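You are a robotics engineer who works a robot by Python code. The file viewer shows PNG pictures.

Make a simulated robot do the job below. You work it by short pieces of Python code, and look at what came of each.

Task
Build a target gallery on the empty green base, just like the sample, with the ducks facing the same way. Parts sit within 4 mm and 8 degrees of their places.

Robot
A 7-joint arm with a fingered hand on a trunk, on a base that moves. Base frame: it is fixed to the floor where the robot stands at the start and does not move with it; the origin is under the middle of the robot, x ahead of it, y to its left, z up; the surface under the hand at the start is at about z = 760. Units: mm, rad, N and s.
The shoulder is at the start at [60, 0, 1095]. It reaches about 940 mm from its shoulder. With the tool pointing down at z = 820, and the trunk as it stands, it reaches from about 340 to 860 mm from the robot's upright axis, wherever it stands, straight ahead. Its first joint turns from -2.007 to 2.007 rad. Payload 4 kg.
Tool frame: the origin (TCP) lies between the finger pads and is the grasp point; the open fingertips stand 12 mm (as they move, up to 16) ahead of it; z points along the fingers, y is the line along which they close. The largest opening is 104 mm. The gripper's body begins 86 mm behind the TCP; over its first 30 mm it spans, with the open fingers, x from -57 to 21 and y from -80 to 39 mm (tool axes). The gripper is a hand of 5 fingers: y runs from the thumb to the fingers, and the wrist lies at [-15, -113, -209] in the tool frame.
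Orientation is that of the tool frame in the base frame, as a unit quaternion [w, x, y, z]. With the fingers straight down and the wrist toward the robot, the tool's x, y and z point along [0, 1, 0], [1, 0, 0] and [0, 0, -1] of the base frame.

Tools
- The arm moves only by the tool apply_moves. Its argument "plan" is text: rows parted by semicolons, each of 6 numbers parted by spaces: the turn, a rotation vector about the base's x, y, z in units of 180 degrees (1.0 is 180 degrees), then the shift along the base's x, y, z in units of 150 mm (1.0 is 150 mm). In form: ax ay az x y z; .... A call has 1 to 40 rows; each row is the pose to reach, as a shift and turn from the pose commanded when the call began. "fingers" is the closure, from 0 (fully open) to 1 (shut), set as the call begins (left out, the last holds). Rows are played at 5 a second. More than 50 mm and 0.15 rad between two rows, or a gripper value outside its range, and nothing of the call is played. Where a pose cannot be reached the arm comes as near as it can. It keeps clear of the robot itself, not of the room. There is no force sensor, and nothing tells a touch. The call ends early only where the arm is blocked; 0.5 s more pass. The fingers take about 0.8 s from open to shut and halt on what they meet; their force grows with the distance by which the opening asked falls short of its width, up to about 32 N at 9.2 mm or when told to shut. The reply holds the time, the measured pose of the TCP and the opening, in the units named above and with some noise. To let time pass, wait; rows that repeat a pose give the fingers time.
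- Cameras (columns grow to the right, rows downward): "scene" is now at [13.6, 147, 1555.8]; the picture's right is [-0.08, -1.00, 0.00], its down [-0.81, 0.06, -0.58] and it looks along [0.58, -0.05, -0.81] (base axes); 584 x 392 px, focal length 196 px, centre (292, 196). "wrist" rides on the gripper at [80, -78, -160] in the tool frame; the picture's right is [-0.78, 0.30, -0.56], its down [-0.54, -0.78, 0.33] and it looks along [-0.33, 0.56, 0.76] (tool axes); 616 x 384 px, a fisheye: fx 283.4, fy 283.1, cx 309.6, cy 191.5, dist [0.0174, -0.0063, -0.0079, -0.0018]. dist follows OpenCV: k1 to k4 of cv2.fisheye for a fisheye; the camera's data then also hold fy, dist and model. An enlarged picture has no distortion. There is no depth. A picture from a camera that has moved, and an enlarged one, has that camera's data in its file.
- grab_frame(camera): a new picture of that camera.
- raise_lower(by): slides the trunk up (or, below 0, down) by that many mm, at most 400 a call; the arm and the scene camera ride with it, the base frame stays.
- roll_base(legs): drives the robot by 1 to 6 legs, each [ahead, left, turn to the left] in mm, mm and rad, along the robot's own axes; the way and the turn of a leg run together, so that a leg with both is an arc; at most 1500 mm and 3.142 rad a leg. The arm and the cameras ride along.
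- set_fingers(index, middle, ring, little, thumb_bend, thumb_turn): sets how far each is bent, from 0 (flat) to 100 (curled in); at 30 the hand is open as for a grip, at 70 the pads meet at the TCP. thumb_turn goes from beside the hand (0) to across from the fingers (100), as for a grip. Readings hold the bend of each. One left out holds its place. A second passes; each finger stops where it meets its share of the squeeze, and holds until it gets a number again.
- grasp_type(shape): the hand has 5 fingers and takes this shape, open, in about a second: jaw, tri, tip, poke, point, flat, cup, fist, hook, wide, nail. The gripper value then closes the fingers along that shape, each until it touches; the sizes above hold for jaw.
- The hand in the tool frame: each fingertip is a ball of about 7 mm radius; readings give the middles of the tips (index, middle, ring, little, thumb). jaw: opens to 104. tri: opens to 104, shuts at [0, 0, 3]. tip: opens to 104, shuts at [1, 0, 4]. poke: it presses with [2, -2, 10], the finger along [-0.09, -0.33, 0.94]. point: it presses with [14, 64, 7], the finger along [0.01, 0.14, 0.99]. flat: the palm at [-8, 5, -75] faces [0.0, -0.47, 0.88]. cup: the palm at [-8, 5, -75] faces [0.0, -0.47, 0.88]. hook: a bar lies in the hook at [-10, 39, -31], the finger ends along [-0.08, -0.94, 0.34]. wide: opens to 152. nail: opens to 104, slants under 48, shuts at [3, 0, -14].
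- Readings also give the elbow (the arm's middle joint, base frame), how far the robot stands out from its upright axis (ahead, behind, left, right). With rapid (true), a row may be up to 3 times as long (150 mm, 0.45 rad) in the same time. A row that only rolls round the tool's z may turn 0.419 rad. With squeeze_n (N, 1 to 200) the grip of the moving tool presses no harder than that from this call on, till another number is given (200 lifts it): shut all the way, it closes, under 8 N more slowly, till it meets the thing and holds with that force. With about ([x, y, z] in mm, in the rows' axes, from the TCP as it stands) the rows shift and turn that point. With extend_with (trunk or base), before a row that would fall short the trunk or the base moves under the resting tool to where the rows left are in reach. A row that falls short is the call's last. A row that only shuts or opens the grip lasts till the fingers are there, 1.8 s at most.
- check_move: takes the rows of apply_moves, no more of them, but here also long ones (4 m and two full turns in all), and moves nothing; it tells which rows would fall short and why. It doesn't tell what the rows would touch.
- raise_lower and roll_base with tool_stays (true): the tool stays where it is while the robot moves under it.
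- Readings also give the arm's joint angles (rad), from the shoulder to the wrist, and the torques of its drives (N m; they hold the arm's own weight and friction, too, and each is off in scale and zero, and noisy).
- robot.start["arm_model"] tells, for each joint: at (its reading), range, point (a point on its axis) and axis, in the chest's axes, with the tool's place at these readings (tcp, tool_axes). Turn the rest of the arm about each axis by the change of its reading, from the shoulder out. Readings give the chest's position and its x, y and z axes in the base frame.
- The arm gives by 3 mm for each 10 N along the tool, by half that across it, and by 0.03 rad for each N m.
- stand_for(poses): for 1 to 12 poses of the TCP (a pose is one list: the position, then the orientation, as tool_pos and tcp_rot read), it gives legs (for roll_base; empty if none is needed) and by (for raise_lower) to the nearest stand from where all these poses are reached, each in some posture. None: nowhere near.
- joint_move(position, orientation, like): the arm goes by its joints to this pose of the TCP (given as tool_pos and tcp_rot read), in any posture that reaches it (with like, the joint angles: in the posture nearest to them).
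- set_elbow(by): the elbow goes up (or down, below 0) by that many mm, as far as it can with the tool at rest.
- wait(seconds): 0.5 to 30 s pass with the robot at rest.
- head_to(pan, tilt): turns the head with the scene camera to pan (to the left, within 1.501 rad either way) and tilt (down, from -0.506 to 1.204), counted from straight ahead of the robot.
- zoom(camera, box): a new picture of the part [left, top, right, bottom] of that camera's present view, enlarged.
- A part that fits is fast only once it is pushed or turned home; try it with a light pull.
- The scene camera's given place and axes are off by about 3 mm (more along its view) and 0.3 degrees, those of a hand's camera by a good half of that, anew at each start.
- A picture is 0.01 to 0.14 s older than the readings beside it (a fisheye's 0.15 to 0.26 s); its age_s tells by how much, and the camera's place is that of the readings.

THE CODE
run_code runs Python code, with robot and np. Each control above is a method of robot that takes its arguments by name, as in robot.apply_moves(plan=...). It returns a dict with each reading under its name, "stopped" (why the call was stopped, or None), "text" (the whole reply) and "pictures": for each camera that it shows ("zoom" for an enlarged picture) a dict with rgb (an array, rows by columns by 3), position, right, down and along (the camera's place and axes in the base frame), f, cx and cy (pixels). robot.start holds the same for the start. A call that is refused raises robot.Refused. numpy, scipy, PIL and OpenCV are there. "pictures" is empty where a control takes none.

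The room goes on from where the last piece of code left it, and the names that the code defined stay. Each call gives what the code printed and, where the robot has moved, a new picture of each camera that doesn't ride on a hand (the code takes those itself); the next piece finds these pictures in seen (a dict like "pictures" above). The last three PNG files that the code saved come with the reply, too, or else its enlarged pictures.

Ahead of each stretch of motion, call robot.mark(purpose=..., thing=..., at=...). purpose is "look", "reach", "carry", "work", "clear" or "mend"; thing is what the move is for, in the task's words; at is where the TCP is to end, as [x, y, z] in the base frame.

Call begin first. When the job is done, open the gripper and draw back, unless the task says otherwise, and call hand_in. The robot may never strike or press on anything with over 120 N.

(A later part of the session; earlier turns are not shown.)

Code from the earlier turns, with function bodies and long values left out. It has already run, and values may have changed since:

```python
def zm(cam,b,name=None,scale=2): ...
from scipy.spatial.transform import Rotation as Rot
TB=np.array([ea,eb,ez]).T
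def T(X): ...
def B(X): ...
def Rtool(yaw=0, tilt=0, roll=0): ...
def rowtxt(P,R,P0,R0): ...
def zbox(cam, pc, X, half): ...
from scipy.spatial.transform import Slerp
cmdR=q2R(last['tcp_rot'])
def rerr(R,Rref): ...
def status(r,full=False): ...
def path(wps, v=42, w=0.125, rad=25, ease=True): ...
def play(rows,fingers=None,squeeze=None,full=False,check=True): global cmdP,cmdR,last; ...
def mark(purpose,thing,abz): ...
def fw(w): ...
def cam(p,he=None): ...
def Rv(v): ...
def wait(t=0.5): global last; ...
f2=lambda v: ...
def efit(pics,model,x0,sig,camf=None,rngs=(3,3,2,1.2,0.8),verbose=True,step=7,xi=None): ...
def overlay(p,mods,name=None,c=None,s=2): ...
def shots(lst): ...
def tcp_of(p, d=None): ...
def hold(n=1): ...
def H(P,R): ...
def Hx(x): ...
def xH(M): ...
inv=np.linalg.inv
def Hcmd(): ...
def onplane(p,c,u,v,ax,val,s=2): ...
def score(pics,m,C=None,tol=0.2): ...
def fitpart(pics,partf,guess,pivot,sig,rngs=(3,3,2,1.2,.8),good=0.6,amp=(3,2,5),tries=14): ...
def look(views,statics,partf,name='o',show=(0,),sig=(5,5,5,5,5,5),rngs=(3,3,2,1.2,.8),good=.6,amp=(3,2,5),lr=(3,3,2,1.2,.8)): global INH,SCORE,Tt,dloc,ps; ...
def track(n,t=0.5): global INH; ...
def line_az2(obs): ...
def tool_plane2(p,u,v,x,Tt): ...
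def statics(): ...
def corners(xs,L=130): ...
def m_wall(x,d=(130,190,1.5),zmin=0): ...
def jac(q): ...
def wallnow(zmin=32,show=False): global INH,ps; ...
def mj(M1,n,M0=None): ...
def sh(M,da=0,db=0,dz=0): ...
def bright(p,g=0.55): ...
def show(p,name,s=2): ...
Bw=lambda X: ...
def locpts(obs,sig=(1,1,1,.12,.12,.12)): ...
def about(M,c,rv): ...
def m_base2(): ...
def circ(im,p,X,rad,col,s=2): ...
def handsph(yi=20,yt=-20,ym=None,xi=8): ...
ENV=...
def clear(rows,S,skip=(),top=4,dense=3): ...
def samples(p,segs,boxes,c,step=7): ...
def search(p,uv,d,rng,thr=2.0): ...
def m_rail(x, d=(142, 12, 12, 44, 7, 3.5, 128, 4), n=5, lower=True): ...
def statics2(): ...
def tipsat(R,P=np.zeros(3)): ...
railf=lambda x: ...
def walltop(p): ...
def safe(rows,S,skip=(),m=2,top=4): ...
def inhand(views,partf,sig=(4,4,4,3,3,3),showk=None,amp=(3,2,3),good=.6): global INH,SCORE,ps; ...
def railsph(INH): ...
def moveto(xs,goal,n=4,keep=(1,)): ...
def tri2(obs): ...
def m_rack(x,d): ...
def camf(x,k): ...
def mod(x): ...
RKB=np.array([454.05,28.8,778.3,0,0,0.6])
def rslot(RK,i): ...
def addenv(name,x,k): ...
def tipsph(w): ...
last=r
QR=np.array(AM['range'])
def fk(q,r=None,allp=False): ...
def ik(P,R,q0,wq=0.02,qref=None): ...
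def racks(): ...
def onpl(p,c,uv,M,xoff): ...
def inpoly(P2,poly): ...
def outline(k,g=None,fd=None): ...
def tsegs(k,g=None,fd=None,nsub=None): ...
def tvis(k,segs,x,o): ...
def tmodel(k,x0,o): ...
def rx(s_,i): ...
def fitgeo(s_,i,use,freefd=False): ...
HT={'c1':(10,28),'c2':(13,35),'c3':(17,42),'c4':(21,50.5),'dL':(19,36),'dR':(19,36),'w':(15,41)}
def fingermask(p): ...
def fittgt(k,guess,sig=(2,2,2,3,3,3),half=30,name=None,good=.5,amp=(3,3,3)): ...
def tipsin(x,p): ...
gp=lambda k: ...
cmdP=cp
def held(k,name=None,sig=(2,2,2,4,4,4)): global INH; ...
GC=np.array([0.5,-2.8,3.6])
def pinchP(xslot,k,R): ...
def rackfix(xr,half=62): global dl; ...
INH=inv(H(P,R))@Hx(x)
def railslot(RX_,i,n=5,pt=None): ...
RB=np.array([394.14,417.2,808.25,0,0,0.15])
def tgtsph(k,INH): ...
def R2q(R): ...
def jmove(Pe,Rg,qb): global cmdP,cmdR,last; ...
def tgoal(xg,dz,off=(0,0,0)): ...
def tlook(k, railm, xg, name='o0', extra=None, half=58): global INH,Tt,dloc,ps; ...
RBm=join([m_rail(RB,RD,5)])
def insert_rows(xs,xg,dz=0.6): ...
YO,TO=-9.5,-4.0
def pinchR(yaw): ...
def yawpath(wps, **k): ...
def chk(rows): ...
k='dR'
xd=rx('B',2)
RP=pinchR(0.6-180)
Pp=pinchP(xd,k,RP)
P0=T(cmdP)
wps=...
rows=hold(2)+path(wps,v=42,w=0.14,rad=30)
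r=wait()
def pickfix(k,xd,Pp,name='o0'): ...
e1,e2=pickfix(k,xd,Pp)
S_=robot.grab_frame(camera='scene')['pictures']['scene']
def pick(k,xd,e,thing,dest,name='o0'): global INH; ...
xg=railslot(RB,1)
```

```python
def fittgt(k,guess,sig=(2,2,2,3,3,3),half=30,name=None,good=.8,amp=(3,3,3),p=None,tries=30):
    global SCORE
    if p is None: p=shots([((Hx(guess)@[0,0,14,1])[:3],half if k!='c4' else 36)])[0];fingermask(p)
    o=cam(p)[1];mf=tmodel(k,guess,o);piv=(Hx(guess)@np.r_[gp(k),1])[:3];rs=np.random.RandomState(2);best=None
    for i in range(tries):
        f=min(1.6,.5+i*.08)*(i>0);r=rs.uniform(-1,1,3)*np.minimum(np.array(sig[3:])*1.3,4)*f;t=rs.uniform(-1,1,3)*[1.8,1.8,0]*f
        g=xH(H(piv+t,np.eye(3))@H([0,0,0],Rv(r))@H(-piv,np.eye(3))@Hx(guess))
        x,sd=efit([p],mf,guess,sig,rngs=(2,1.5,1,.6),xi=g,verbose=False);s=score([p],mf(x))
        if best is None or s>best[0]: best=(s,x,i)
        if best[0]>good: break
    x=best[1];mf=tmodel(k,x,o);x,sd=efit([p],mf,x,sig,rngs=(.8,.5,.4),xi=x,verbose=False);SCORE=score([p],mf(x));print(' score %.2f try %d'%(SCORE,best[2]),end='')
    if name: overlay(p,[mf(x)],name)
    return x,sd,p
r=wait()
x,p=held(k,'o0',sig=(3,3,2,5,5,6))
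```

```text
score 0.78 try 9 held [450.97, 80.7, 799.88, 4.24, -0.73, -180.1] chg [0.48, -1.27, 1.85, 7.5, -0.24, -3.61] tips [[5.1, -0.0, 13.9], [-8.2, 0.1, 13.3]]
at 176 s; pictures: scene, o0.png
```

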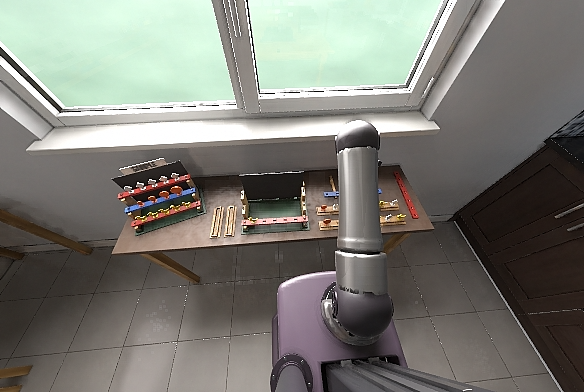

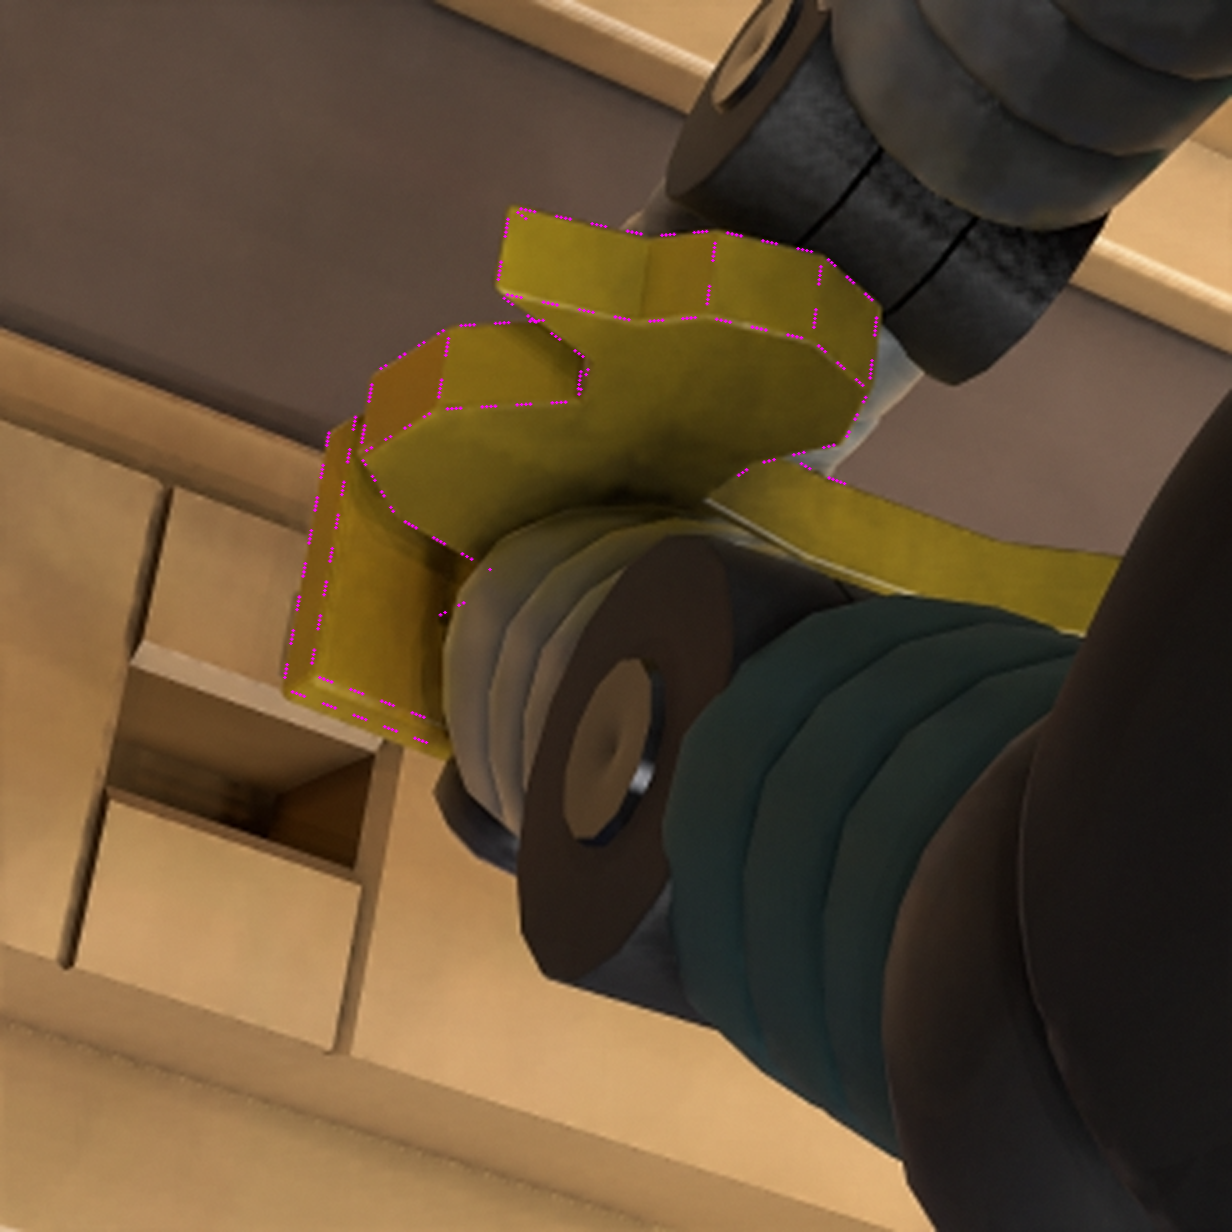

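```python
del ENV['B2']
P0=T(cmdP);Pg,Rg=tgoal(xg,15.5);print(Pg,rerr(Rg,Rtool(0,0,0)))
wps=[(P0+[0,0,45],cmdR)]+yawpath([(P0+[0,0,45],0.6-180+YO,TO),([402,215,903],-115,-4),([392,400,898],-25,-5)])+[(Pg+[0,0,35],Rg),(Pg,Rg)]
rows=path(wps,v=42,w=0.14,rad=30)
safe(rows,np.vstack([tipsph(4),tgtsph(k,INH)]),top=5)
r=play(rows);r=wait();status(r,True)
def occ_of(x,k): w,h=HT[k];return [(Rv(x[3:]),x[:3],np.array([-7,-10,-1.]),np.array([7,10,3.])),(Rv(x[3:]),x[:3],np.array([-2.5,-w,0.]),np.array([2.5,w,h]))]
OCC=occ_of(railslot(RB,0),'dL')
xs=tlook('dL',RBm,xg);print(last['fingertips'])
```

```text
[393.6 461.4 840. ] [-0.4 -6.6 -8.8]
 clearance [('railB', (3.4, 26.7, [1, -2, 20])), ('D0', (6.1, 26.7, [12, -1, -6])), ('rackB', (14.8, 0.0, [1, -2, 20])), ('B3', (20.1, 0.0, [12, -1, -6])), ('B1', (21.9, 0.0, [-10, 3, -5]))]
would fall short: row 26, 27 (row 26: joint 6, 7 at its end (1 is at the shoulder); short by 11.0 mm and 3.211 rad; another posture of the arm reaches the last pose; with extend_with the robot looks for a place from which the rows are in reach)
fingertips at the last pose, as now bent (base frame): [[529.0, 304.0, 838.0], [512.0, 301.0, 898.0], [502.0, 288.0, 905.0], [494.0, 278.0, 909.0], [517.0, 308.0, 837.0]]
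Traceback (most recent call last):
  File "code123", line 6, in <module>
    r=play(rows);r=wait();status(r,True)
  File "code13", line 40, in play
    if 'every row is in reach' not in c['text']: print(c['text']);raise RuntimeError('not in reach')
                                                                  ^^^^^^^^^^^^^^^^^^^^^^^^^^^^^^^^^^
RuntimeError: not in reach
at 176 s; pictures: scene
```

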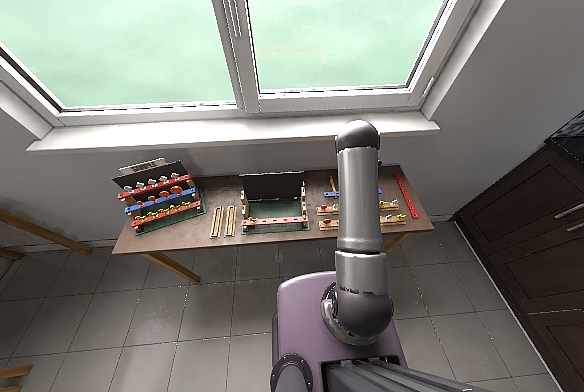

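```python
def track(rows,q=None,pr=True):
    q=np.array(last['joint angles']) if q is None else q;out=[];prev=(cmdP,cmdR)
    for P_,R_ in rows:
        sl_=Slerp([0,1],Rot.from_matrix(np.array([prev[1],R_])))
        for t in (.25,.5,.75,1):
            Pt=T(prev[0]*(1-t)+P_*t);Rt=TB.T@sl_(t).as_matrix()
            for it in range(2):
                M=fk(q);e=np.r_[(Pt-M[:3,3])/300,Rot.from_matrix(Rt@M[:3,:3].T).as_rotvec()];J=np.zeros((6,7))
                for j in range(7):
                    qq=q.copy();qq[j]+=1e-4;M2=fk(qq);J[:,j]=np.r_[(M2[:3,3]-M[:3,3])/300,Rot.from_matrix(M2[:3,:3]@M[:3,:3].T).as_rotvec()]/1e-4
                q=q+J.T@np.linalg.solve(J@J.T+.0009*np.eye(6),e)
        prev=(P_,R_);out.append(q)
    if pr:
        for q_ in out[::3]+[out[-1]]: print('  ',np.round(q_,2).tolist())
    return out
for Ph in ([440,215,985],[460,200,960]):
    wps=[(P0+[0,0,45],cmdR)]+yawpath([(P0+[0,0,45],0.6-180+YO,TO),(Ph,-9,-6)])
    rows=path(wps,v=42,w=0.14,rad=30);print(Ph);chk(rows);track(rows)
```

```text
[440, 215, 985]
26 rows: every row is in reach
   [0.1, 1.08, -0.29, 1.24, 0.14, 1.56, 2.91]
   [0.01, 0.97, -0.28, 1.32, -0.02, 1.55, 2.76]
   [-0.1, 0.87, -0.26, 1.47, -0.23, 1.42, 2.58]
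   [-0.21, 0.75, -0.23, 1.64, -0.44, 1.26, 2.43]
   [-0.29, 0.61, -0.22, 1.82, -0.66, 1.07, 2.3]
   [-0.34, 0.47, -0.21, 2.0, -0.9, 0.87, 2.19]
   [-0.35, 0.33, -0.21, 2.16, -1.16, 0.65, 2.08]
   [-0.32, 0.2, -0.24, 2.26, -1.44, 0.37, 1.95]
   [-0.25, 0.13, -0.27, 2.3, -1.74, 0.1, 1.9]
   [-0.23, 0.12, -0.26, 2.3, -1.82, 0.07, 1.93]
[460, 200, 960]
26 rows: every row is in reach
   [0.1, 1.08, -0.29, 1.24, 0.14, 1.56, 2.91]
   [0.02, 0.98, -0.28, 1.31, -0.02, 1.55, 2.76]
   [-0.1, 0.89, -0.26, 1.45, -0.23, 1.42, 2.58]
   [-0.19, 0.78, -0.24, 1.61, -0.44, 1.25, 2.42]
   [-0.27, 0.66, -0.22, 1.79, -0.66, 1.05, 2.3]
   [-0.33, 0.53, -0.23, 1.97, -0.91, 0.83, 2.2]
   [-0.35, 0.41, -0.25, 2.12, -1.21, 0.58, 2.12]
   [-0.33, 0.31, -0.31, 2.23, -1.64, 0.31, 2.14]
   [0.03, 0.24, -0.03, 2.26, -2.4, 0.13, 2.52]
   [0.13, 0.24, 0.06, 2.25, -2.51, 0.12, 2.57]
at 176 s; pictures: scene
```

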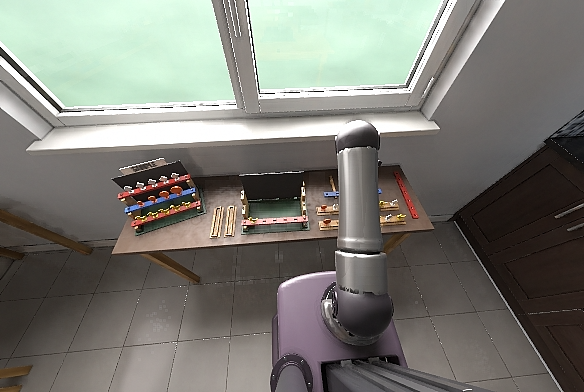

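```python
def jsim(qa,qb,S,skip=(),n=12):
    rows=[]
    for t in np.linspace(0,1,n+1):
        M=fk(qa+(qb-qa)*t);rows.append((B(M[:3,3]),TB@M[:3,:3]))
    print(' ',[np.round(T(p_)).astype(int).tolist() for p_,_ in rows])
    global cmdP,cmdR
    cp,cr=cmdP,cmdR;cmdP,cmdR=rows[0];c=clear(rows[1:],S,skip,top=3);cmdP,cmdR=cp,cr;return c
Sd=np.vstack([tipsph(4),tgtsph(k,INH)])
wps=[(P0+[0,0,45],cmdR)]+yawpath([(P0+[0,0,45],0.6-180+YO,TO),([440,130,950],-45,-6)])
rows=path(wps,v=42,w=0.14,rad=30);chk(rows);qa=track(rows)[-1];clear(rows,Sd)
for Pe in ([385,250,900],[385,380,895]):
    qb,e=ik(np.array(Pe,float),Rg,[-.2,.4,-.1,2.3,0,-.4,.2]);print(np.round(qb,2).tolist(),e);jsim(qa,qb,Sd)
```

```text
22 rows: every row is in reach
   [0.1, 1.08, -0.29, 1.24, 0.14, 1.56, 2.91]
   [0.03, 0.98, -0.28, 1.31, -0.02, 1.55, 2.76]
   [-0.07, 0.88, -0.27, 1.45, -0.23, 1.42, 2.57]
   [-0.16, 0.77, -0.25, 1.62, -0.44, 1.24, 2.41]
   [-0.23, 0.64, -0.25, 1.81, -0.66, 1.03, 2.28]
   [-0.27, 0.5, -0.26, 2.0, -0.92, 0.81, 2.19]
   [-0.28, 0.37, -0.3, 2.16, -1.23, 0.56, 2.11]
   [-0.27, 0.3, -0.34, 2.23, -1.47, 0.39, 2.1]
   [-0.27, 0.3, -0.34, 2.23, -1.47, 0.39, 2.1]
 clearance [('rackB', (14.7, 0.0, [1, -2, 20])), ('B3', (20.1, 0.0, [12, -1, -6])), ('B1', (21.9, 0.0, [-10, 3, -5])), ('table', (31.2, 0.0, [1, -2, 20]))]
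[-0.38, 0.33, -0.27, 2.51, 0.32, -0.43, -0.02] 4.8204755500754406e-05
  [[440, 130, 950], [423, 153, 932], [409, 177, 919], [398, 200, 909], [389, 221, 902], [384, 239, 898], [381, 254, 896], [380, 265, 895], [381, 272, 895], [383, 274, 896], [385, 271, 897], [386, 263, 899], [385, 250, 900]]
 clearance [('sideR', (38.2, 9.7, [1, -2, 20])), ('pinR2', (46.3, 8.7, [1, 18, -5])), ('sideRt', (48.4, 8.7, [3, 26, -17]))]
[-0.64, 0.41, -0.01, 2.35, 1.2, -0.55, -0.51] 0.00013437949237456013
  [[440, 130, 950], [428, 175, 930], [418, 220, 916], [411, 263, 908], [407, 303, 905], [406, 337, 904], [406, 365, 906], [408, 386, 908], [410, 399, 909], [410, 405, 909], [407, 403, 906], [399, 394, 902], [385, 380, 895]]
 clearance [('sideRt', (28.2, 3.3, [1, 23, -9])), ('pinR2', (31.4, 3.0, [1, -2, 20])), ('pinR', (34.8, 3.7, [8, 33, -33]))]
at 176 s; pictures: scene
```

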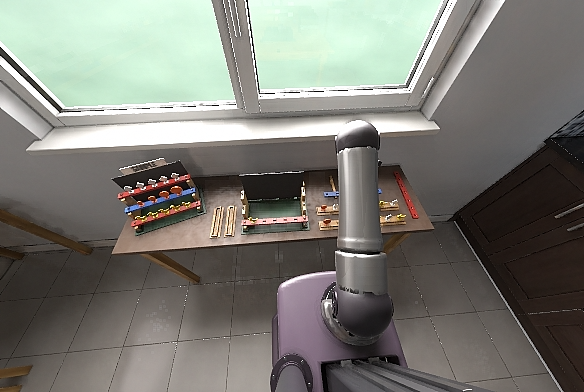

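```python
wps=[(P0+[0,0,45],cmdR)]+yawpath([(P0+[0,0,45],0.6-180+YO,TO),([432,115,940],-45,-6)])
rows=path(wps,v=42,w=0.14,rad=30);safe(rows,Sd)
r=play(rows,full=True);qa=np.array(r['joint angles'])
Pe=np.array([395,175,890.])
qb,e=ik(Pe,Rg,[qa[0],.45,qa[2],2.35,-.5,-.35,.7]);print(np.round(qb,2).tolist(),e);jsim(qa,qb,Sd)
```

```text
clearance [('rackB', (14.7, 0.0, [1, -2, 20])), ('B3', (20.1, 0.0, [12, -1, -6])), ('B1', (21.9, 0.0, [-10, 3, -5])), ('table', (31.2, 0.0, [1, -2, 20]))]
t 180.7 pos [430.9 114.2 941.1] off [-1.1 -0.8  1.1] rot off [-0.15, 0.25, -0.15] w 2.9 stopped None
 tips [[1.7, 5.0, 2.9], [-7.9, -1.9, -58.9], [-24.9, -4.5, -65.7], [-37.0, -6.1, -70.6], [-0.2, -8.2, 2.0]] bend [71.0, 100.0, 100.0, 100.0, 68.0, 100.0] 
 q [-0.316, 0.33, -0.452, 2.257, -1.583, 0.328, 2.203] tq [0.37, -10.92, -1.91, -4.82, -0.32, 0.47, 0.06] elbow [ 138.6  263.1 1424.5]
[-0.35, 0.46, -0.59, 2.47, -0.42, -0.53, 0.51] 1.9198729704062726e-05
  [[430, 115, 942], [416, 127, 926], [403, 139, 913], [393, 151, 903], [386, 162, 895], [381, 172, 889], [378, 180, 885], [378, 186, 882], [379, 190, 881], [382, 191, 882], [386, 189, 883], [390, 184, 886], [395, 175, 890]]
 clearance [('F0', (33.3, 7.7, [1, -2, 20])), ('B1', (69.5, 11.7, [1, -2, 20])), ('B0', (70.3, 11.7, [1, -2, 20]))]
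at 181 s; pictures: scene
```

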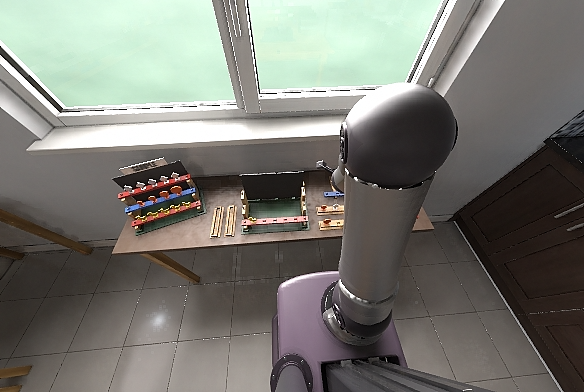

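```python
Pe=np.array([400,175,900.])
qb,e=ik(Pe,Rg,[qa[0]+.15,.42,qa[2]+.1,2.35,-.5,-.35,.7]);print(np.round(qb,2).tolist(),e);jsim(qa,qb,Sd)
r=jmove(Pe,Rg,qb)
rows=path([([392,300,885],Rg),(Pg+[0,-22,42],Rg),(Pg,Rg)],v=40,rad=35)
safe(rows,Sd,top=5)
r=play(rows);r=wait();status(r,True)
def occ_of(x,k): w,h=HT[k];return [(Rv(x[3:]),x[:3],np.array([-7,-10,-1.]),np.array([7,10,3.])),(Rv(x[3:]),x[:3],np.array([-2.5,-w,0.]),np.array([2.5,w,h]))]
OCC=occ_of(railslot(RB,0),'dL')
xs=tlook('dL',RBm,xg);print(last['fingertips'])
```

```text
[-0.28, 0.4, -0.51, 2.45, -0.39, -0.46, 0.45] 2.739302617913499e-05
  [[430, 115, 942], [416, 126, 928], [405, 138, 916], [396, 149, 907], [389, 160, 900], [384, 170, 895], [382, 178, 892], [382, 185, 890], [384, 188, 890], [387, 190, 891], [391, 188, 893], [396, 183, 896], [400, 175, 900]]
 clearance [('F0', (42.2, 7.7, [1, -2, 20])), ('B1', (73.2, 11.7, [1, -2, 20])), ('B0', (74.6, 11.3, [1, -2, 20]))]
Traceback (most recent call last):
  File "code127", line 3, in <module>
    r=jmove(Pe,Rg,qb)
  File "code115", line 20, in jmove
    r=robot.joint_move(position=[float(v) for v in B(Pe)],orientation=R2q(Rg),like=[float(v) for v in qb]);last=r;cmdP,cmdR=B(Pe),Rg
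Refused: it found no way there; nothing moved
at 181 s; pictures: scene
```

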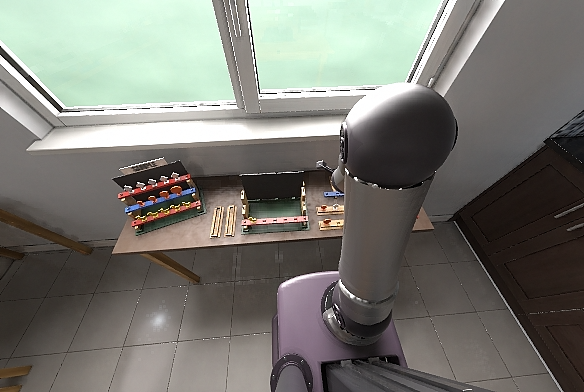

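```python
q1=qa.copy();q1[5]=-0.3;q1[4]+=.12;q1[6]-=.45;q1[1]+=.06;q1[3]+=.1
def jrows(qs,n):
    M0=fk(qs[0]);D=Hcmd()@inv(M0);rows=[];qs=np.array(qs)
    from scipy.interpolate import PchipInterpolator
    L=np.r_[0,np.cumsum([max(np.linalg.norm(fk(b)[:3,3]-fk(a)[:3,3])/40,np.abs(b-a).max()/.25) for a,b in zip(qs[:-1],qs[1:])])];f=PchipInterpolator(L,qs)
    for t in np.linspace(0,1,n+1)[1:]:
        M=D@fk(f(L[-1]*(t-np.sin(2*np.pi*t)/(2*np.pi)*.6)));rows.append((B(M[:3,3]),TB@M[:3,:3]))
    return rows
def desc(rows,step=1):
    for P_,R_ in rows[::step]:
        Rr=TB.T@R_;print('  ',np.round(T(P_)).astype(int).tolist(),'yaw',round(np.degrees(np.arctan2(Rr[1,1],Rr[0,1]))),'lean',np.round(np.degrees(Rr[:2,2])).tolist())
Pe=np.array([392,300,890.])
q2,e=ik(Pe,Rg,[qa[0]-.2,.45,qa[2]+.1,2.35,.3,-.45,0]);print(np.round(q2,2).tolist())
rows=jrows([qa,q1,q2],15);desc(rows);chk(rows);o=track(rows);clear(rows,Sd)
```

```text
[-0.68, 0.42, -0.37, 2.45, 0.55, -0.43, -0.03]
   [428, 130, 930] yaw -42 lean [3.0, -1.0]
   [422, 149, 919] yaw -38 lean [1.0, 2.0]
   [413, 175, 906] yaw -32 lean [-2.0, 6.0]
   [400, 207, 895] yaw -25 lean [-5.0, 11.0]
   [385, 237, 888] yaw -17 lean [-8.0, 15.0]
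   [373, 252, 883] yaw -10 lean [-10.0, 15.0]
   [368, 261, 880] yaw -4 lean [-10.0, 14.0]
   [372, 276, 880] yaw -1 lean [-7.0, 13.0]
   [381, 290, 883] yaw 0 lean [-3.0, 12.0]
   [392, 299, 886] yaw 0 lean [1.0, 10.0]
   [399, 303, 889] yaw -2 lean [5.0, 7.0]
   [401, 303, 890] yaw -4 lean [6.0, 5.0]
   [400, 302, 890] yaw -6 lean [7.0, 2.0]
   [397, 301, 890] yaw -7 lean [7.0, 1.0]
   [393, 300, 889] yaw -9 lean [7.0, -1.0]
15 rows: every row is in reach
   [-0.3, 0.34, -0.44, 2.27, -1.64, 0.25, 2.23]
   [0.04, 0.34, -0.07, 2.31, -1.96, 0.03, 2.36]
   [0.72, 0.47, 0.69, 2.38, -2.32, 0.1, 2.32]
   [0.78, 0.62, 0.94, 2.43, -2.49, 0.48, 2.4]
   [0.58, 0.61, 0.91, 2.45, -2.34, 0.76, 2.42]
   [0.5, 0.61, 0.9, 2.45, -2.23, 0.84, 2.4]
 clearance [('sideR', (23.1, 12.7, [1, -2, 20])), ('pinR2', (30.1, 11.7, [1, -2, 20])), ('sideRt', (31.8, 11.7, [1, 23, -9])), ('pinR1', (42.3, 8.7, [1, -2, 20]))]
at 181 s; pictures: scene
```

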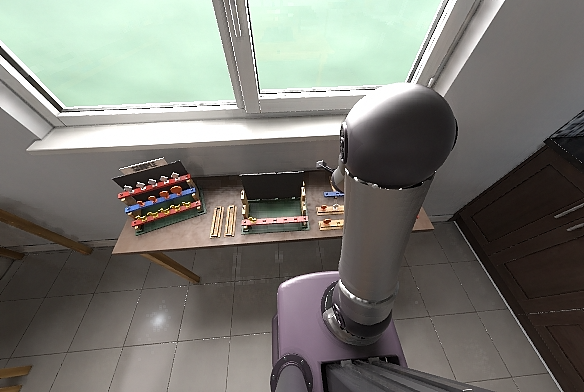

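```python
for A_,B_ in [(([425,175,945],-4,12),([385,215,885],-7,-6.6)),(([420,200,945],-4,12),([385,240,885],-8,-6.6)),(([415,200,925],-4,20),([385,240,885],-8,-6.6))]:
    wps=[(np.array(A_[0],float),Rtool(A_[1],A_[2],0)),(np.array(B_[0],float),Rtool(B_[1],B_[2],0)),([390,330,880],Rg),(Pg+[0,-22,42],Rg),(Pg,Rg)]
    rows=path(wps,v=40,w=.13,rad=20);print(A_);chk(rows);o=track(rows,pr=False)
    for q_ in o[1::2]+[o[-1]]: print('  ',np.round(q_,2).tolist())
    clear(rows,Sd)
```

```text
([425, 175, 945], -4, 12)
18 rows: every row is in reach
   [-0.28, 0.31, -0.45, 2.25, -1.52, 0.22, 2.0]
   [0.07, 0.26, -0.1, 2.22, -0.98, 0.17, 1.19]
   [0.58, 0.29, 0.43, 2.16, -0.55, 0.26, 0.5]
   [0.39, 0.28, 0.25, 2.28, -0.63, 0.05, 0.55]
   [-0.51, 0.45, -0.53, 2.51, -0.12, -0.51, 0.36]
   [-0.91, 0.51, -0.6, 2.45, 0.33, -0.41, 0.27]
   [-1.3, 0.63, -0.76, 2.34, 0.71, -0.24, 0.17]
   [-1.57, 0.84, -0.92, 2.2, 0.94, -0.05, 0.19]
   [-1.54, 0.92, -0.84, 2.14, 0.97, -0.08, 0.23]
   [-1.54, 0.92, -0.84, 2.14, 0.97, -0.08, 0.23]
 clearance [('railB', (3.4, 17.7, [1, -2, 20])), ('D0', (6.1, 17.7, [12, -1, -6])), ('sideR', (24.0, 11.3, [1, -2, 20])), ('pinR2', (32.7, 11.3, [1, 18, -5]))]
([420, 200, 945], -4, 12)
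17 rows: every row is in reach
   [-0.29, 0.3, -0.44, 2.26, -1.51, 0.23, 1.99]
   [0.01, 0.25, -0.12, 2.23, -0.99, 0.18, 1.22]
   [0.46, 0.27, 0.37, 2.18, -0.54, 0.26, 0.54]
   [-0.09, 0.27, -0.16, 2.32, -0.74, -0.02, 0.79]
   [-0.92, 0.55, -0.8, 2.5, -0.14, -0.47, 0.63]
   [-1.27, 0.65, -0.86, 2.41, 0.17, -0.3, 0.64]
   [-1.54, 0.78, -0.96, 2.26, 0.36, -0.08, 0.69]
   [-1.58, 0.93, -0.9, 2.16, 0.44, -0.04, 0.76]
   [-1.57, 0.96, -0.88, 2.14, 0.45, -0.05, 0.78]
 clearance [('railB', (3.4, 16.7, [1, -2, 20])), ('D0', (6.1, 16.7, [12, -1, -6])), ('sideR', (24.3, 10.7, [1, -2, 20])), ('pinR2', (33.1, 10.7, [1, 18, -5]))]
([415, 200, 925], -4, 20)
19 rows: every row is in reach
   [-0.27, 0.31, -0.42, 2.24, -1.42, 0.24, 1.91]
   [0.08, 0.29, -0.05, 2.2, -0.88, 0.24, 1.14]
   [0.42, 0.33, 0.33, 2.14, -0.54, 0.34, 0.58]
   [0.52, 0.37, 0.47, 2.13, -0.46, 0.36, 0.38]
   [-0.47, 0.36, -0.53, 2.37, -0.6, -0.17, 0.76]
   [-0.94, 0.56, -0.81, 2.49, -0.11, -0.46, 0.63]
   [-1.28, 0.66, -0.86, 2.4, 0.18, -0.29, 0.64]
   [-1.55, 0.78, -0.96, 2.26, 0.36, -0.08, 0.69]
   [-1.58, 0.93, -0.9, 2.16, 0.44, -0.04, 0.76]
   [-1.57, 0.96, -0.88, 2.14, 0.45, -0.05, 0.78]
 clearance [('railB', (3.4, 18.7, [1, -2, 20])), ('D0', (6.1, 18.7, [12, -1, -6])), ('sideR', (24.6, 12.3, [1, -2, 20])), ('pinR2', (33.4, 12.3, [1, 18, -5]))]
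at 181 s; pictures: scene
```

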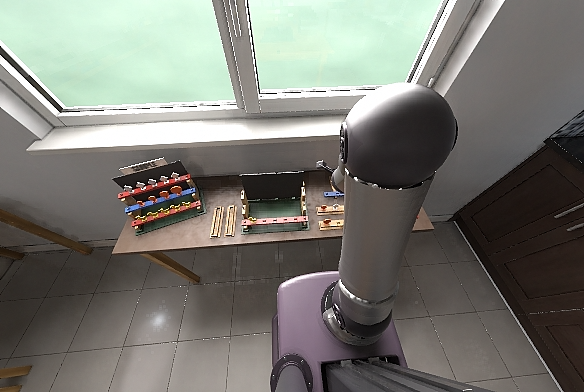

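```python
wps=[(np.array([425,175,945.]),Rtool(-4,12,0)),(np.array([385,212,885.]),Rtool(-7,-6.6,0)),([390,330,878],Rg),(Pg+[0,-22,42],Rg),(Pg,Rg)]
rows=path(wps,v=40,w=.13,rad=20);safe(rows,Sd)
r=play(rows);r=wait();status(r,True)
def occ_of(x,k): w,h=HT[k];return [(Rv(x[3:]),x[:3],np.array([-7,-10,-1.]),np.array([7,10,3.])),(Rv(x[3:]),x[:3],np.array([-2.5,-w,0.]),np.array([2.5,w,h]))]
OCC=occ_of(railslot(RB,0),'dL')
xs=tlook('dL',RBm,xg);print(last['fingertips'])
```

```text
clearance [('railB', (3.4, 17.7, [1, -2, 20])), ('D0', (6.1, 17.7, [12, -1, -6])), ('sideR', (23.3, 11.3, [1, -2, 20])), ('pinR2', (31.8, 11.3, [1, 18, -5]))]
t 186.3 pos [392.3 460.3 839.7] off [-1.3 -1.1 -0.3] rot off [-0.14, 0.1, 0.14] w 1.6 stopped None
t 186.8 pos [392.3 460.3 839.6] off [-1.3 -1.1 -0.4] rot off [-0.14, 0.1, 0.14] w 1.6 stopped None
 tips [[1.9, 4.9, 3.7], [-7.9, -1.9, -58.9], [-24.9, -4.5, -65.7], [-37.0, -6.1, -70.6], [1.0, -8.5, 1.5]] bend [70.0, 100.0, 100.0, 100.0, 68.0, 100.0] 
 q [-1.517, 0.902, -0.813, 2.15, 1.073, -0.101, 0.112] tq [0.1, -13.95, -5.24, -2.06, 0.04, -0.91, 0.07] elbow [  43.9  499.6 1313.1]
 score 0.89 try 0 held [393.8, 461.45, 823.69, -0.73, 0.82, -4.85] chg [-0.77, 0.8, 1.11, -0.57, 0.71, -5.08] tips [[5.8, -0.2, 12.1], [-7.8, -0.2, 12.5]]
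 fit n,med mm: [(194, 0.03)]
 loc corr [-1.53, 1.21, -0.12, -0.02, -0.04, 0.14] true tcp [392.7 461.  838.7] true-cmd [-0.9 -0.4 -1.3] rot [-0.18, 0.07, 0.23]
 depth fix 0.1 rel to slot [-1.69, 0.33, 15.22, -0.74, 0.78, -4.85] tab tip [-1.8, 0.23, 7.22]
[[1.9, 4.9, 3.7], [-7.9, -1.9, -58.9], [-24.9, -4.5, -65.7], [-37.0, -6.1, -70.6], [1.0, -8.5, 1.5]]
at 187 s; pictures: scene, o0.png
```

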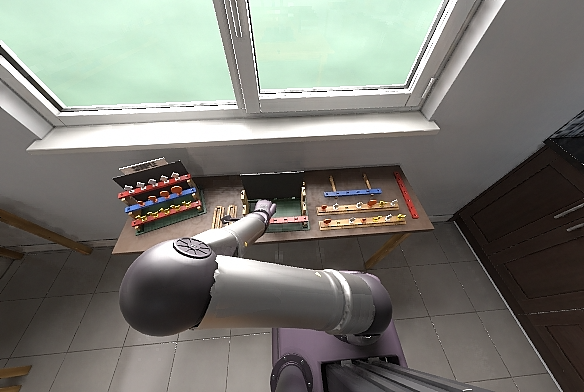

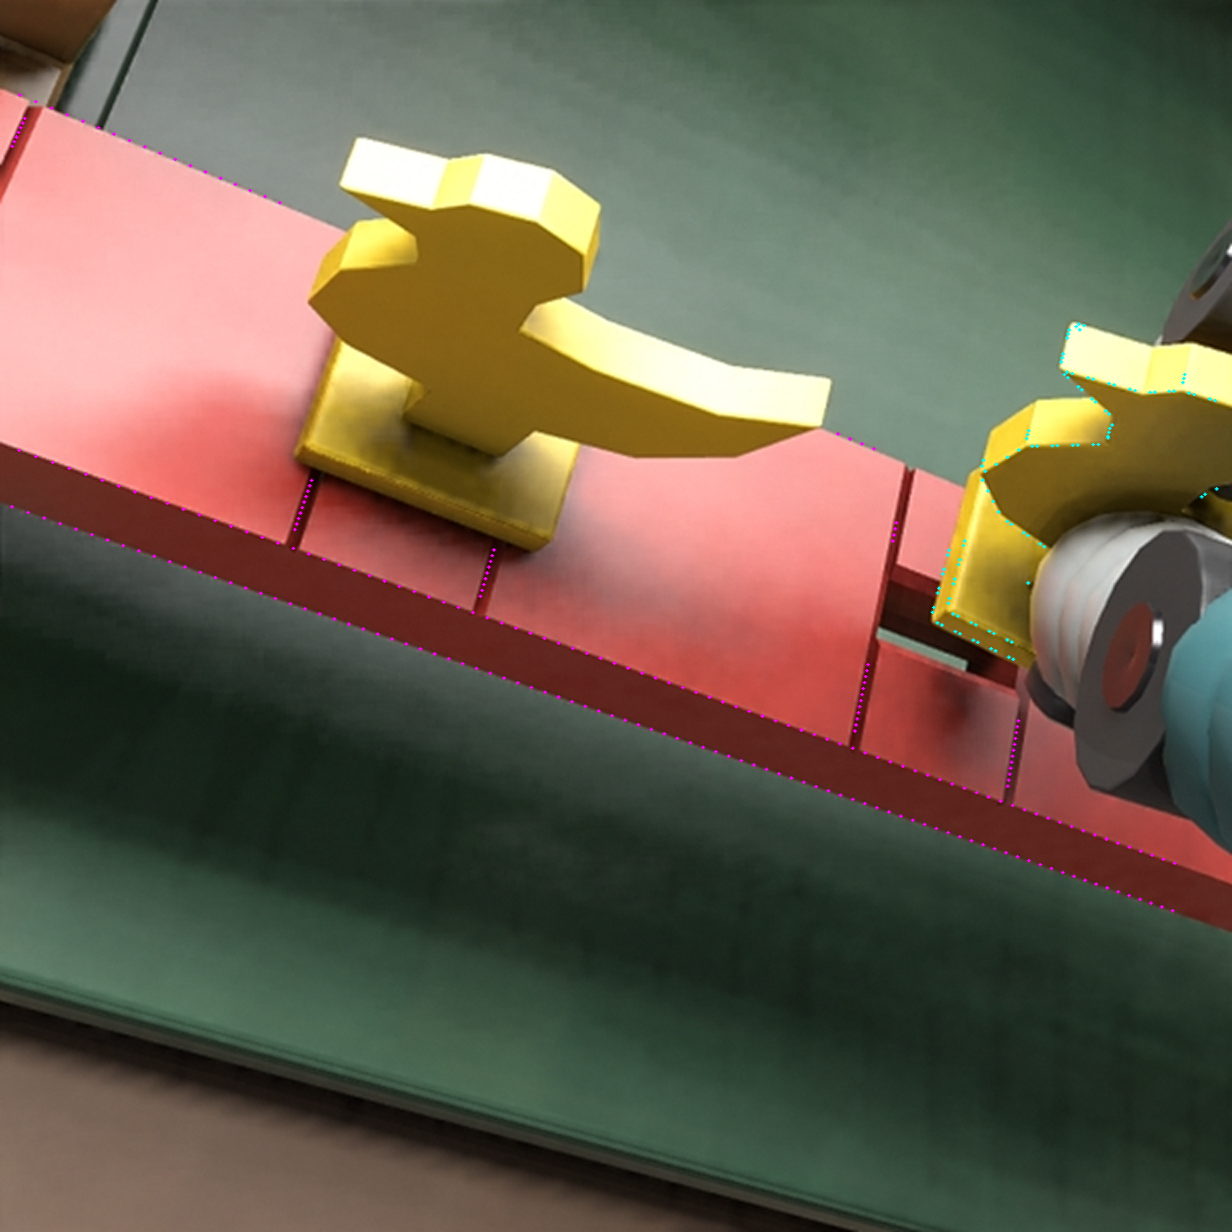

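```python
r=play(insert_rows(xs,xg,0.3));r=wait()
xs=tlook('dL',RBm,xg);print(last['fingertips'])
```

```text
t 188.4 pos [396.1 460.6 826.9] off [ 0.9 -0.3  1.9] rot off [-0.23, -0.0, -0.38] w 1.5 stopped None
 score 0.89 try 0 held [395.07, 460.4, 811.14, -0.43, 1.34, 0.21] chg [-0.8, -0.04, 0.33, -0.32, 1.48, 0.48] tips [[6.2, -0.3, 12.0], [-7.4, -0.1, 12.1]]
 fit n,med mm: [(183, 0.03)]
 loc corr [-1.38, 2.0, -0.52, 0.0, -0.05, 0.04] true tcp [394.7 460.7 825.5] true-cmd [-0.5 -0.3  0.4] rot [-0.29, -0.13, -0.15]
 depth fix 0.7 rel to slot [-0.03, -0.16, 1.83, -0.43, 1.29, 0.1] tab tip [-0.21, -0.22, -6.17]
[[1.9, 4.9, 3.7], [-7.9, -1.9, -58.9], [-24.9, -4.5, -65.7], [-37.0, -6.1, -70.6], [1.0, -8.5, 1.5]]
at 189 s; pictures: scene, o0.png
```

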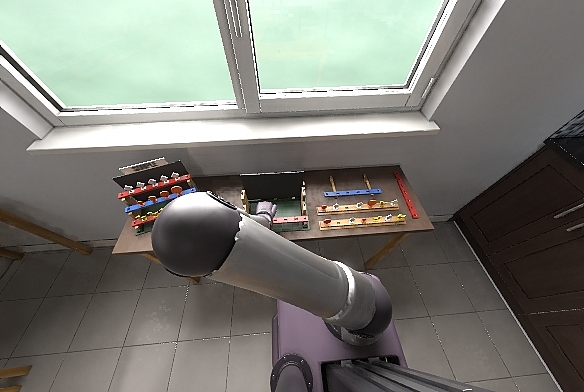

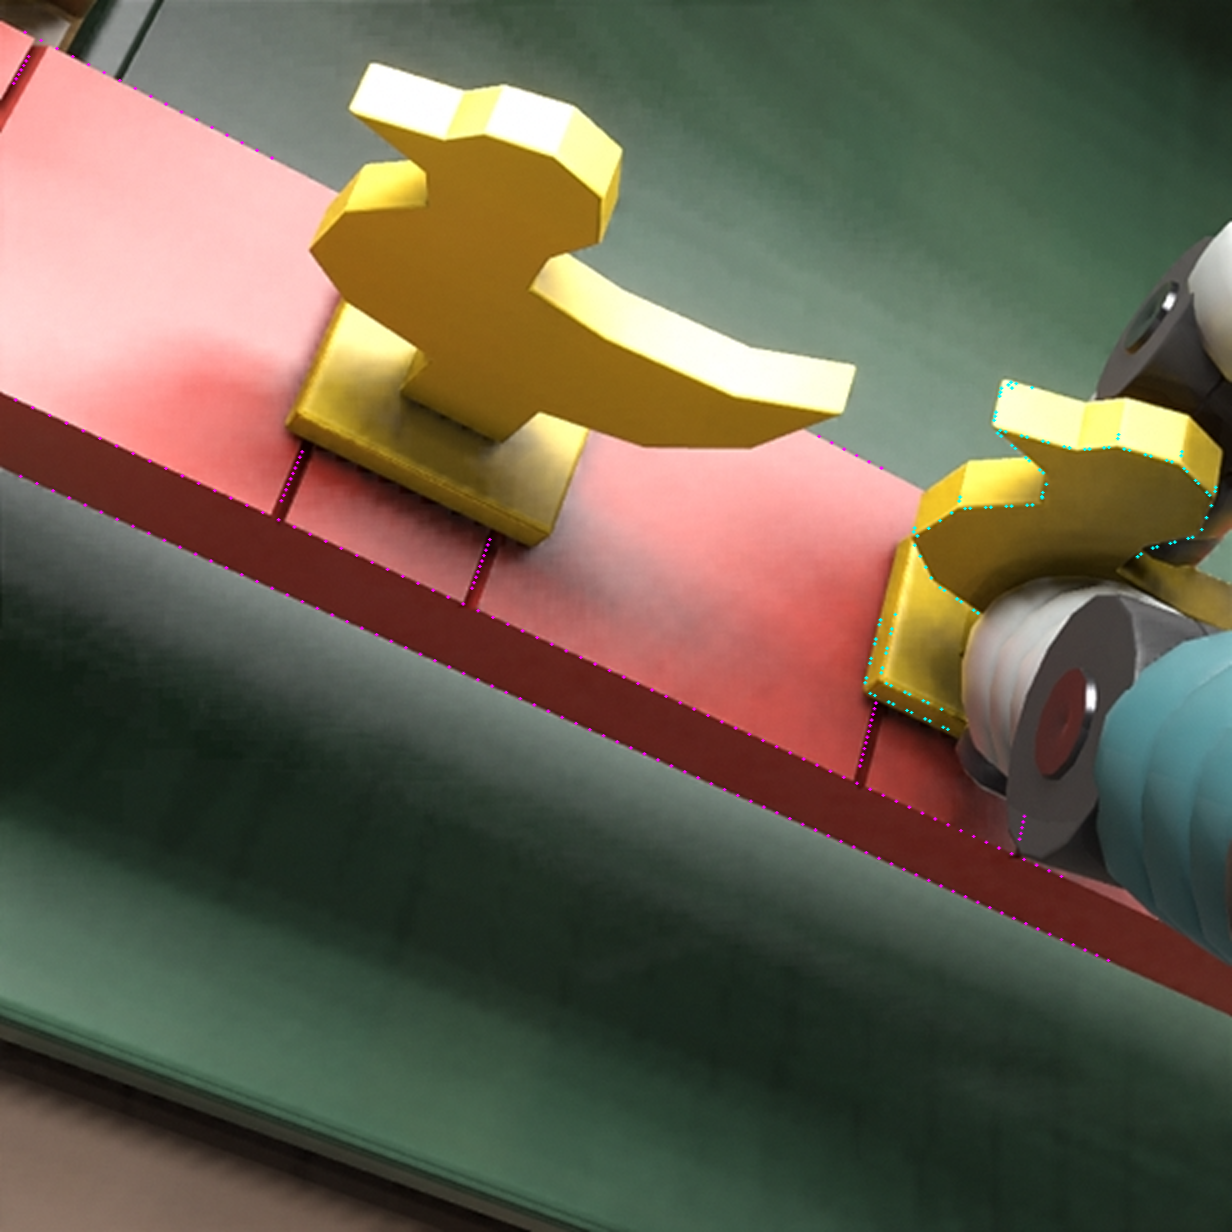

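```python
addenv('D1',xg,'dL');OCC+=occ_of(xg,'dL')
k='dR';xd=rx('F',4);RP=pinchR(0.6-180);Pp=pinchP(xd,k,RP);print(Pp)
P0=T(cmdP);xg=railslot(RB,2)
def simulate(rows,step=4):
    o=track(rows,pr=False);o=np.array(o);print('   min',np.round(o.min(0),2).tolist(),'max',np.round(o.max(0),2).tolist(),'end',np.round(o[-1],2).tolist());return o
print(last['joint angles'])
for yend in (0.6-180+YO,0.6+180+YO):
    wps=[(P0+[0,0,28],cmdR)]+yawpath([(P0+[0,0,28],-5,-5),([390,400,890],-5+.06*yend,-5),([385,190,892],.55*yend,-4),(Pp+[0,0,62],yend,TO)])+[(Pp,RP)]
    rows=hold(2)+path(wps,v=42,w=0.14,rad=30);print(yend);chk(rows);o=simulate(rows);clear(rows,tipsph(22),skip=('F4','D1'),top=4)
    cp,cr=cmdP,cmdR;cmdP,cmdR=rows[-1]
    wps=[(Pp+[0,0,62],RP)]+yawpath([(Pp+[0,0,62],yend,TO),([385,190,895],.45*yend,-4),([390,370,890],-8,-6)])+[(xg[:3]+[0,0,32],Rtool(-8,-6,0))]
    rows2=path(wps,v=42,w=0.14,rad=30);o2=np.array(track(rows2,q=o[-1],pr=False));print('   back min',np.round(o2.min(0),2).tolist(),'max',np.round(o2.max(0),2).tolist(),'end',np.round(o2[-1],2).tolist());cmdP,cmdR=cp,cr
```

```text
[377.3 -27.1 797.1]
[-1.307, 0.833, -0.585, 2.169, 0.871, -0.305, 0.169]
-188.9
30 rows: every row is in reach
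   min [-1.72, 0.77, -1.5, 1.33, 0.83, -0.32, 0.06] max [-0.16, 1.66, -0.57, 2.25, 1.1, 1.82, 2.12] end [-0.16, 1.66, -1.39, 1.33, 1.01, 1.77, 2.12]
 clearance [('railB', (5.1, 0.0, [0, -18, 3])), ('rackF', (7.3, 29.7, [0, -18, 3])), ('F3', (21.1, 29.7, [-27, 8, -32])), ('D0', (22.2, 0.0, [0, -18, 3]))]
   back min [-1.59, 0.55, -1.49, 1.34, 0.82, -0.31, -0.05] max [-0.16, 1.64, -0.57, 2.35, 1.16, 1.82, 2.1] end [-1.21, 0.74, -0.57, 2.24, 0.89, -0.31, 0.08]
171.1
29 rows: every row is in reach
   min [-1.34, 0.39, -0.63, 1.33, -3.21, -1.54, -0.36] max [0.38, 1.1, -0.02, 2.4, 0.88, -0.27, 0.68] end [0.38, 1.1, -0.2, 1.33, -3.2, -1.4, -0.34]
 clearance [('railB', (5.1, 0.0, [0, -18, 3])), ('rackF', (7.3, 28.7, [0, -18, 3])), ('F3', (21.1, 28.7, [-27, 8, -32])), ('D0', (22.2, 0.0, [0, -18, 3]))]
   back min [-1.13, 0.38, -0.55, 1.34, -3.21, -1.54, -0.36] max [0.38, 1.06, -0.04, 2.44, 0.97, -0.33, 0.68] end [-1.13, 0.71, -0.47, 2.24, 0.97, -0.36, -0.04]
at 189 s; pictures: scene
```

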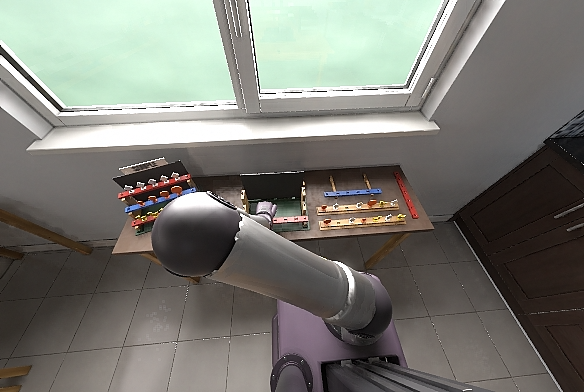

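```python
def armclear(o,r_=58):
    best=(1e9,None)
    for q in o:
        pts=fk(q,allp=True)[1];X=np.vstack([np.linspace(pts[2],pts[3],5),np.linspace(pts[3],pts[5],8)[:-1]])
        for k_,(lo,hi) in ENV.items():
            d=np.linalg.norm(np.maximum(0,np.maximum(np.array(lo)-X,X-np.array(hi))),axis=1).min()-r_
            if d<best[0]: best=(round(float(d)),k_)
    print('   arm clearance',best,'joint margin',np.round(np.minimum(o-QR[:,0],QR[:,1]-o).min(0),2).tolist());return best[0]
yend=0.6-180+YO
wps=[(P0+[0,0,28],cmdR)]+yawpath([(P0+[0,0,28],-5,-5),([390,400,890],-5+.06*yend,-5),([385,190,892],.55*yend,-4),(Pp+[0,0,62],yend,TO)])+[(Pp,RP)]
rows=hold(2)+path(wps,v=42,w=0.14,rad=30)
assert armclear(simulate(rows))>25
mark('reach','duck facing right',Pp)
r=play(rows,fingers=fw(22));r=wait();status(r,True)
e1,e2=pickfix(k,xd,Pp)
```

```text
min [-1.72, 0.77, -1.5, 1.33, 0.83, -0.32, 0.06] max [-0.16, 1.66, -0.57, 2.25, 1.1, 1.82, 2.12] end [-0.16, 1.66, -1.39, 1.33, 1.01, 1.77, 2.12]
   arm clearance (99, 'wall') joint margin [0.24, 1.05, 1.06, 0.41, 1.76, 0.19, 0.88]
t 196.5 pos [375.7 -29.3 798.1] off [-1.6 -2.2  1. ] rot off [-0.11, 0.25, -0.14] w 21.5 stopped None
t 197.0 pos [375.7 -29.2 798.2] off [-1.6 -2.1  1.1] rot off [-0.11, 0.25, -0.14] w 21.5 stopped None
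 tips [[-0.1, 17.7, 3.9], [-9.3, -3.7, -47.6], [-25.3, -7.3, -54.1], [-36.4, -8.3, -62.0], [0.7, -19.3, 2.9]] bend [61.0, 93.0, 95.0, 96.0, 62.0, 100.0] 
 q [-0.152, 1.628, -1.349, 1.333, 0.969, 1.733, 2.136] tq [0.13, -19.58, -7.89, 0.45, -0.79, 0.46, 0.05] elbow [ 375.8  280.6 1078.8]
 fit n,med mm: [(273, 0.14)]
 loc corr [0.56, 2.65, -0.34, -0.01, 0.08, -0.02] true tcp [377.2 -28.3 796.5] true-cmd [-0.  -1.3 -0.5] rot [0.06, 0.38, -0.07]
 score 0.84 try 0 err rack [-0.04, -1.27, -0.54] err part [0.54, -1.39, 0.24] yaw [-179.21]
at 197 s; pictures: scene, o0.png
```

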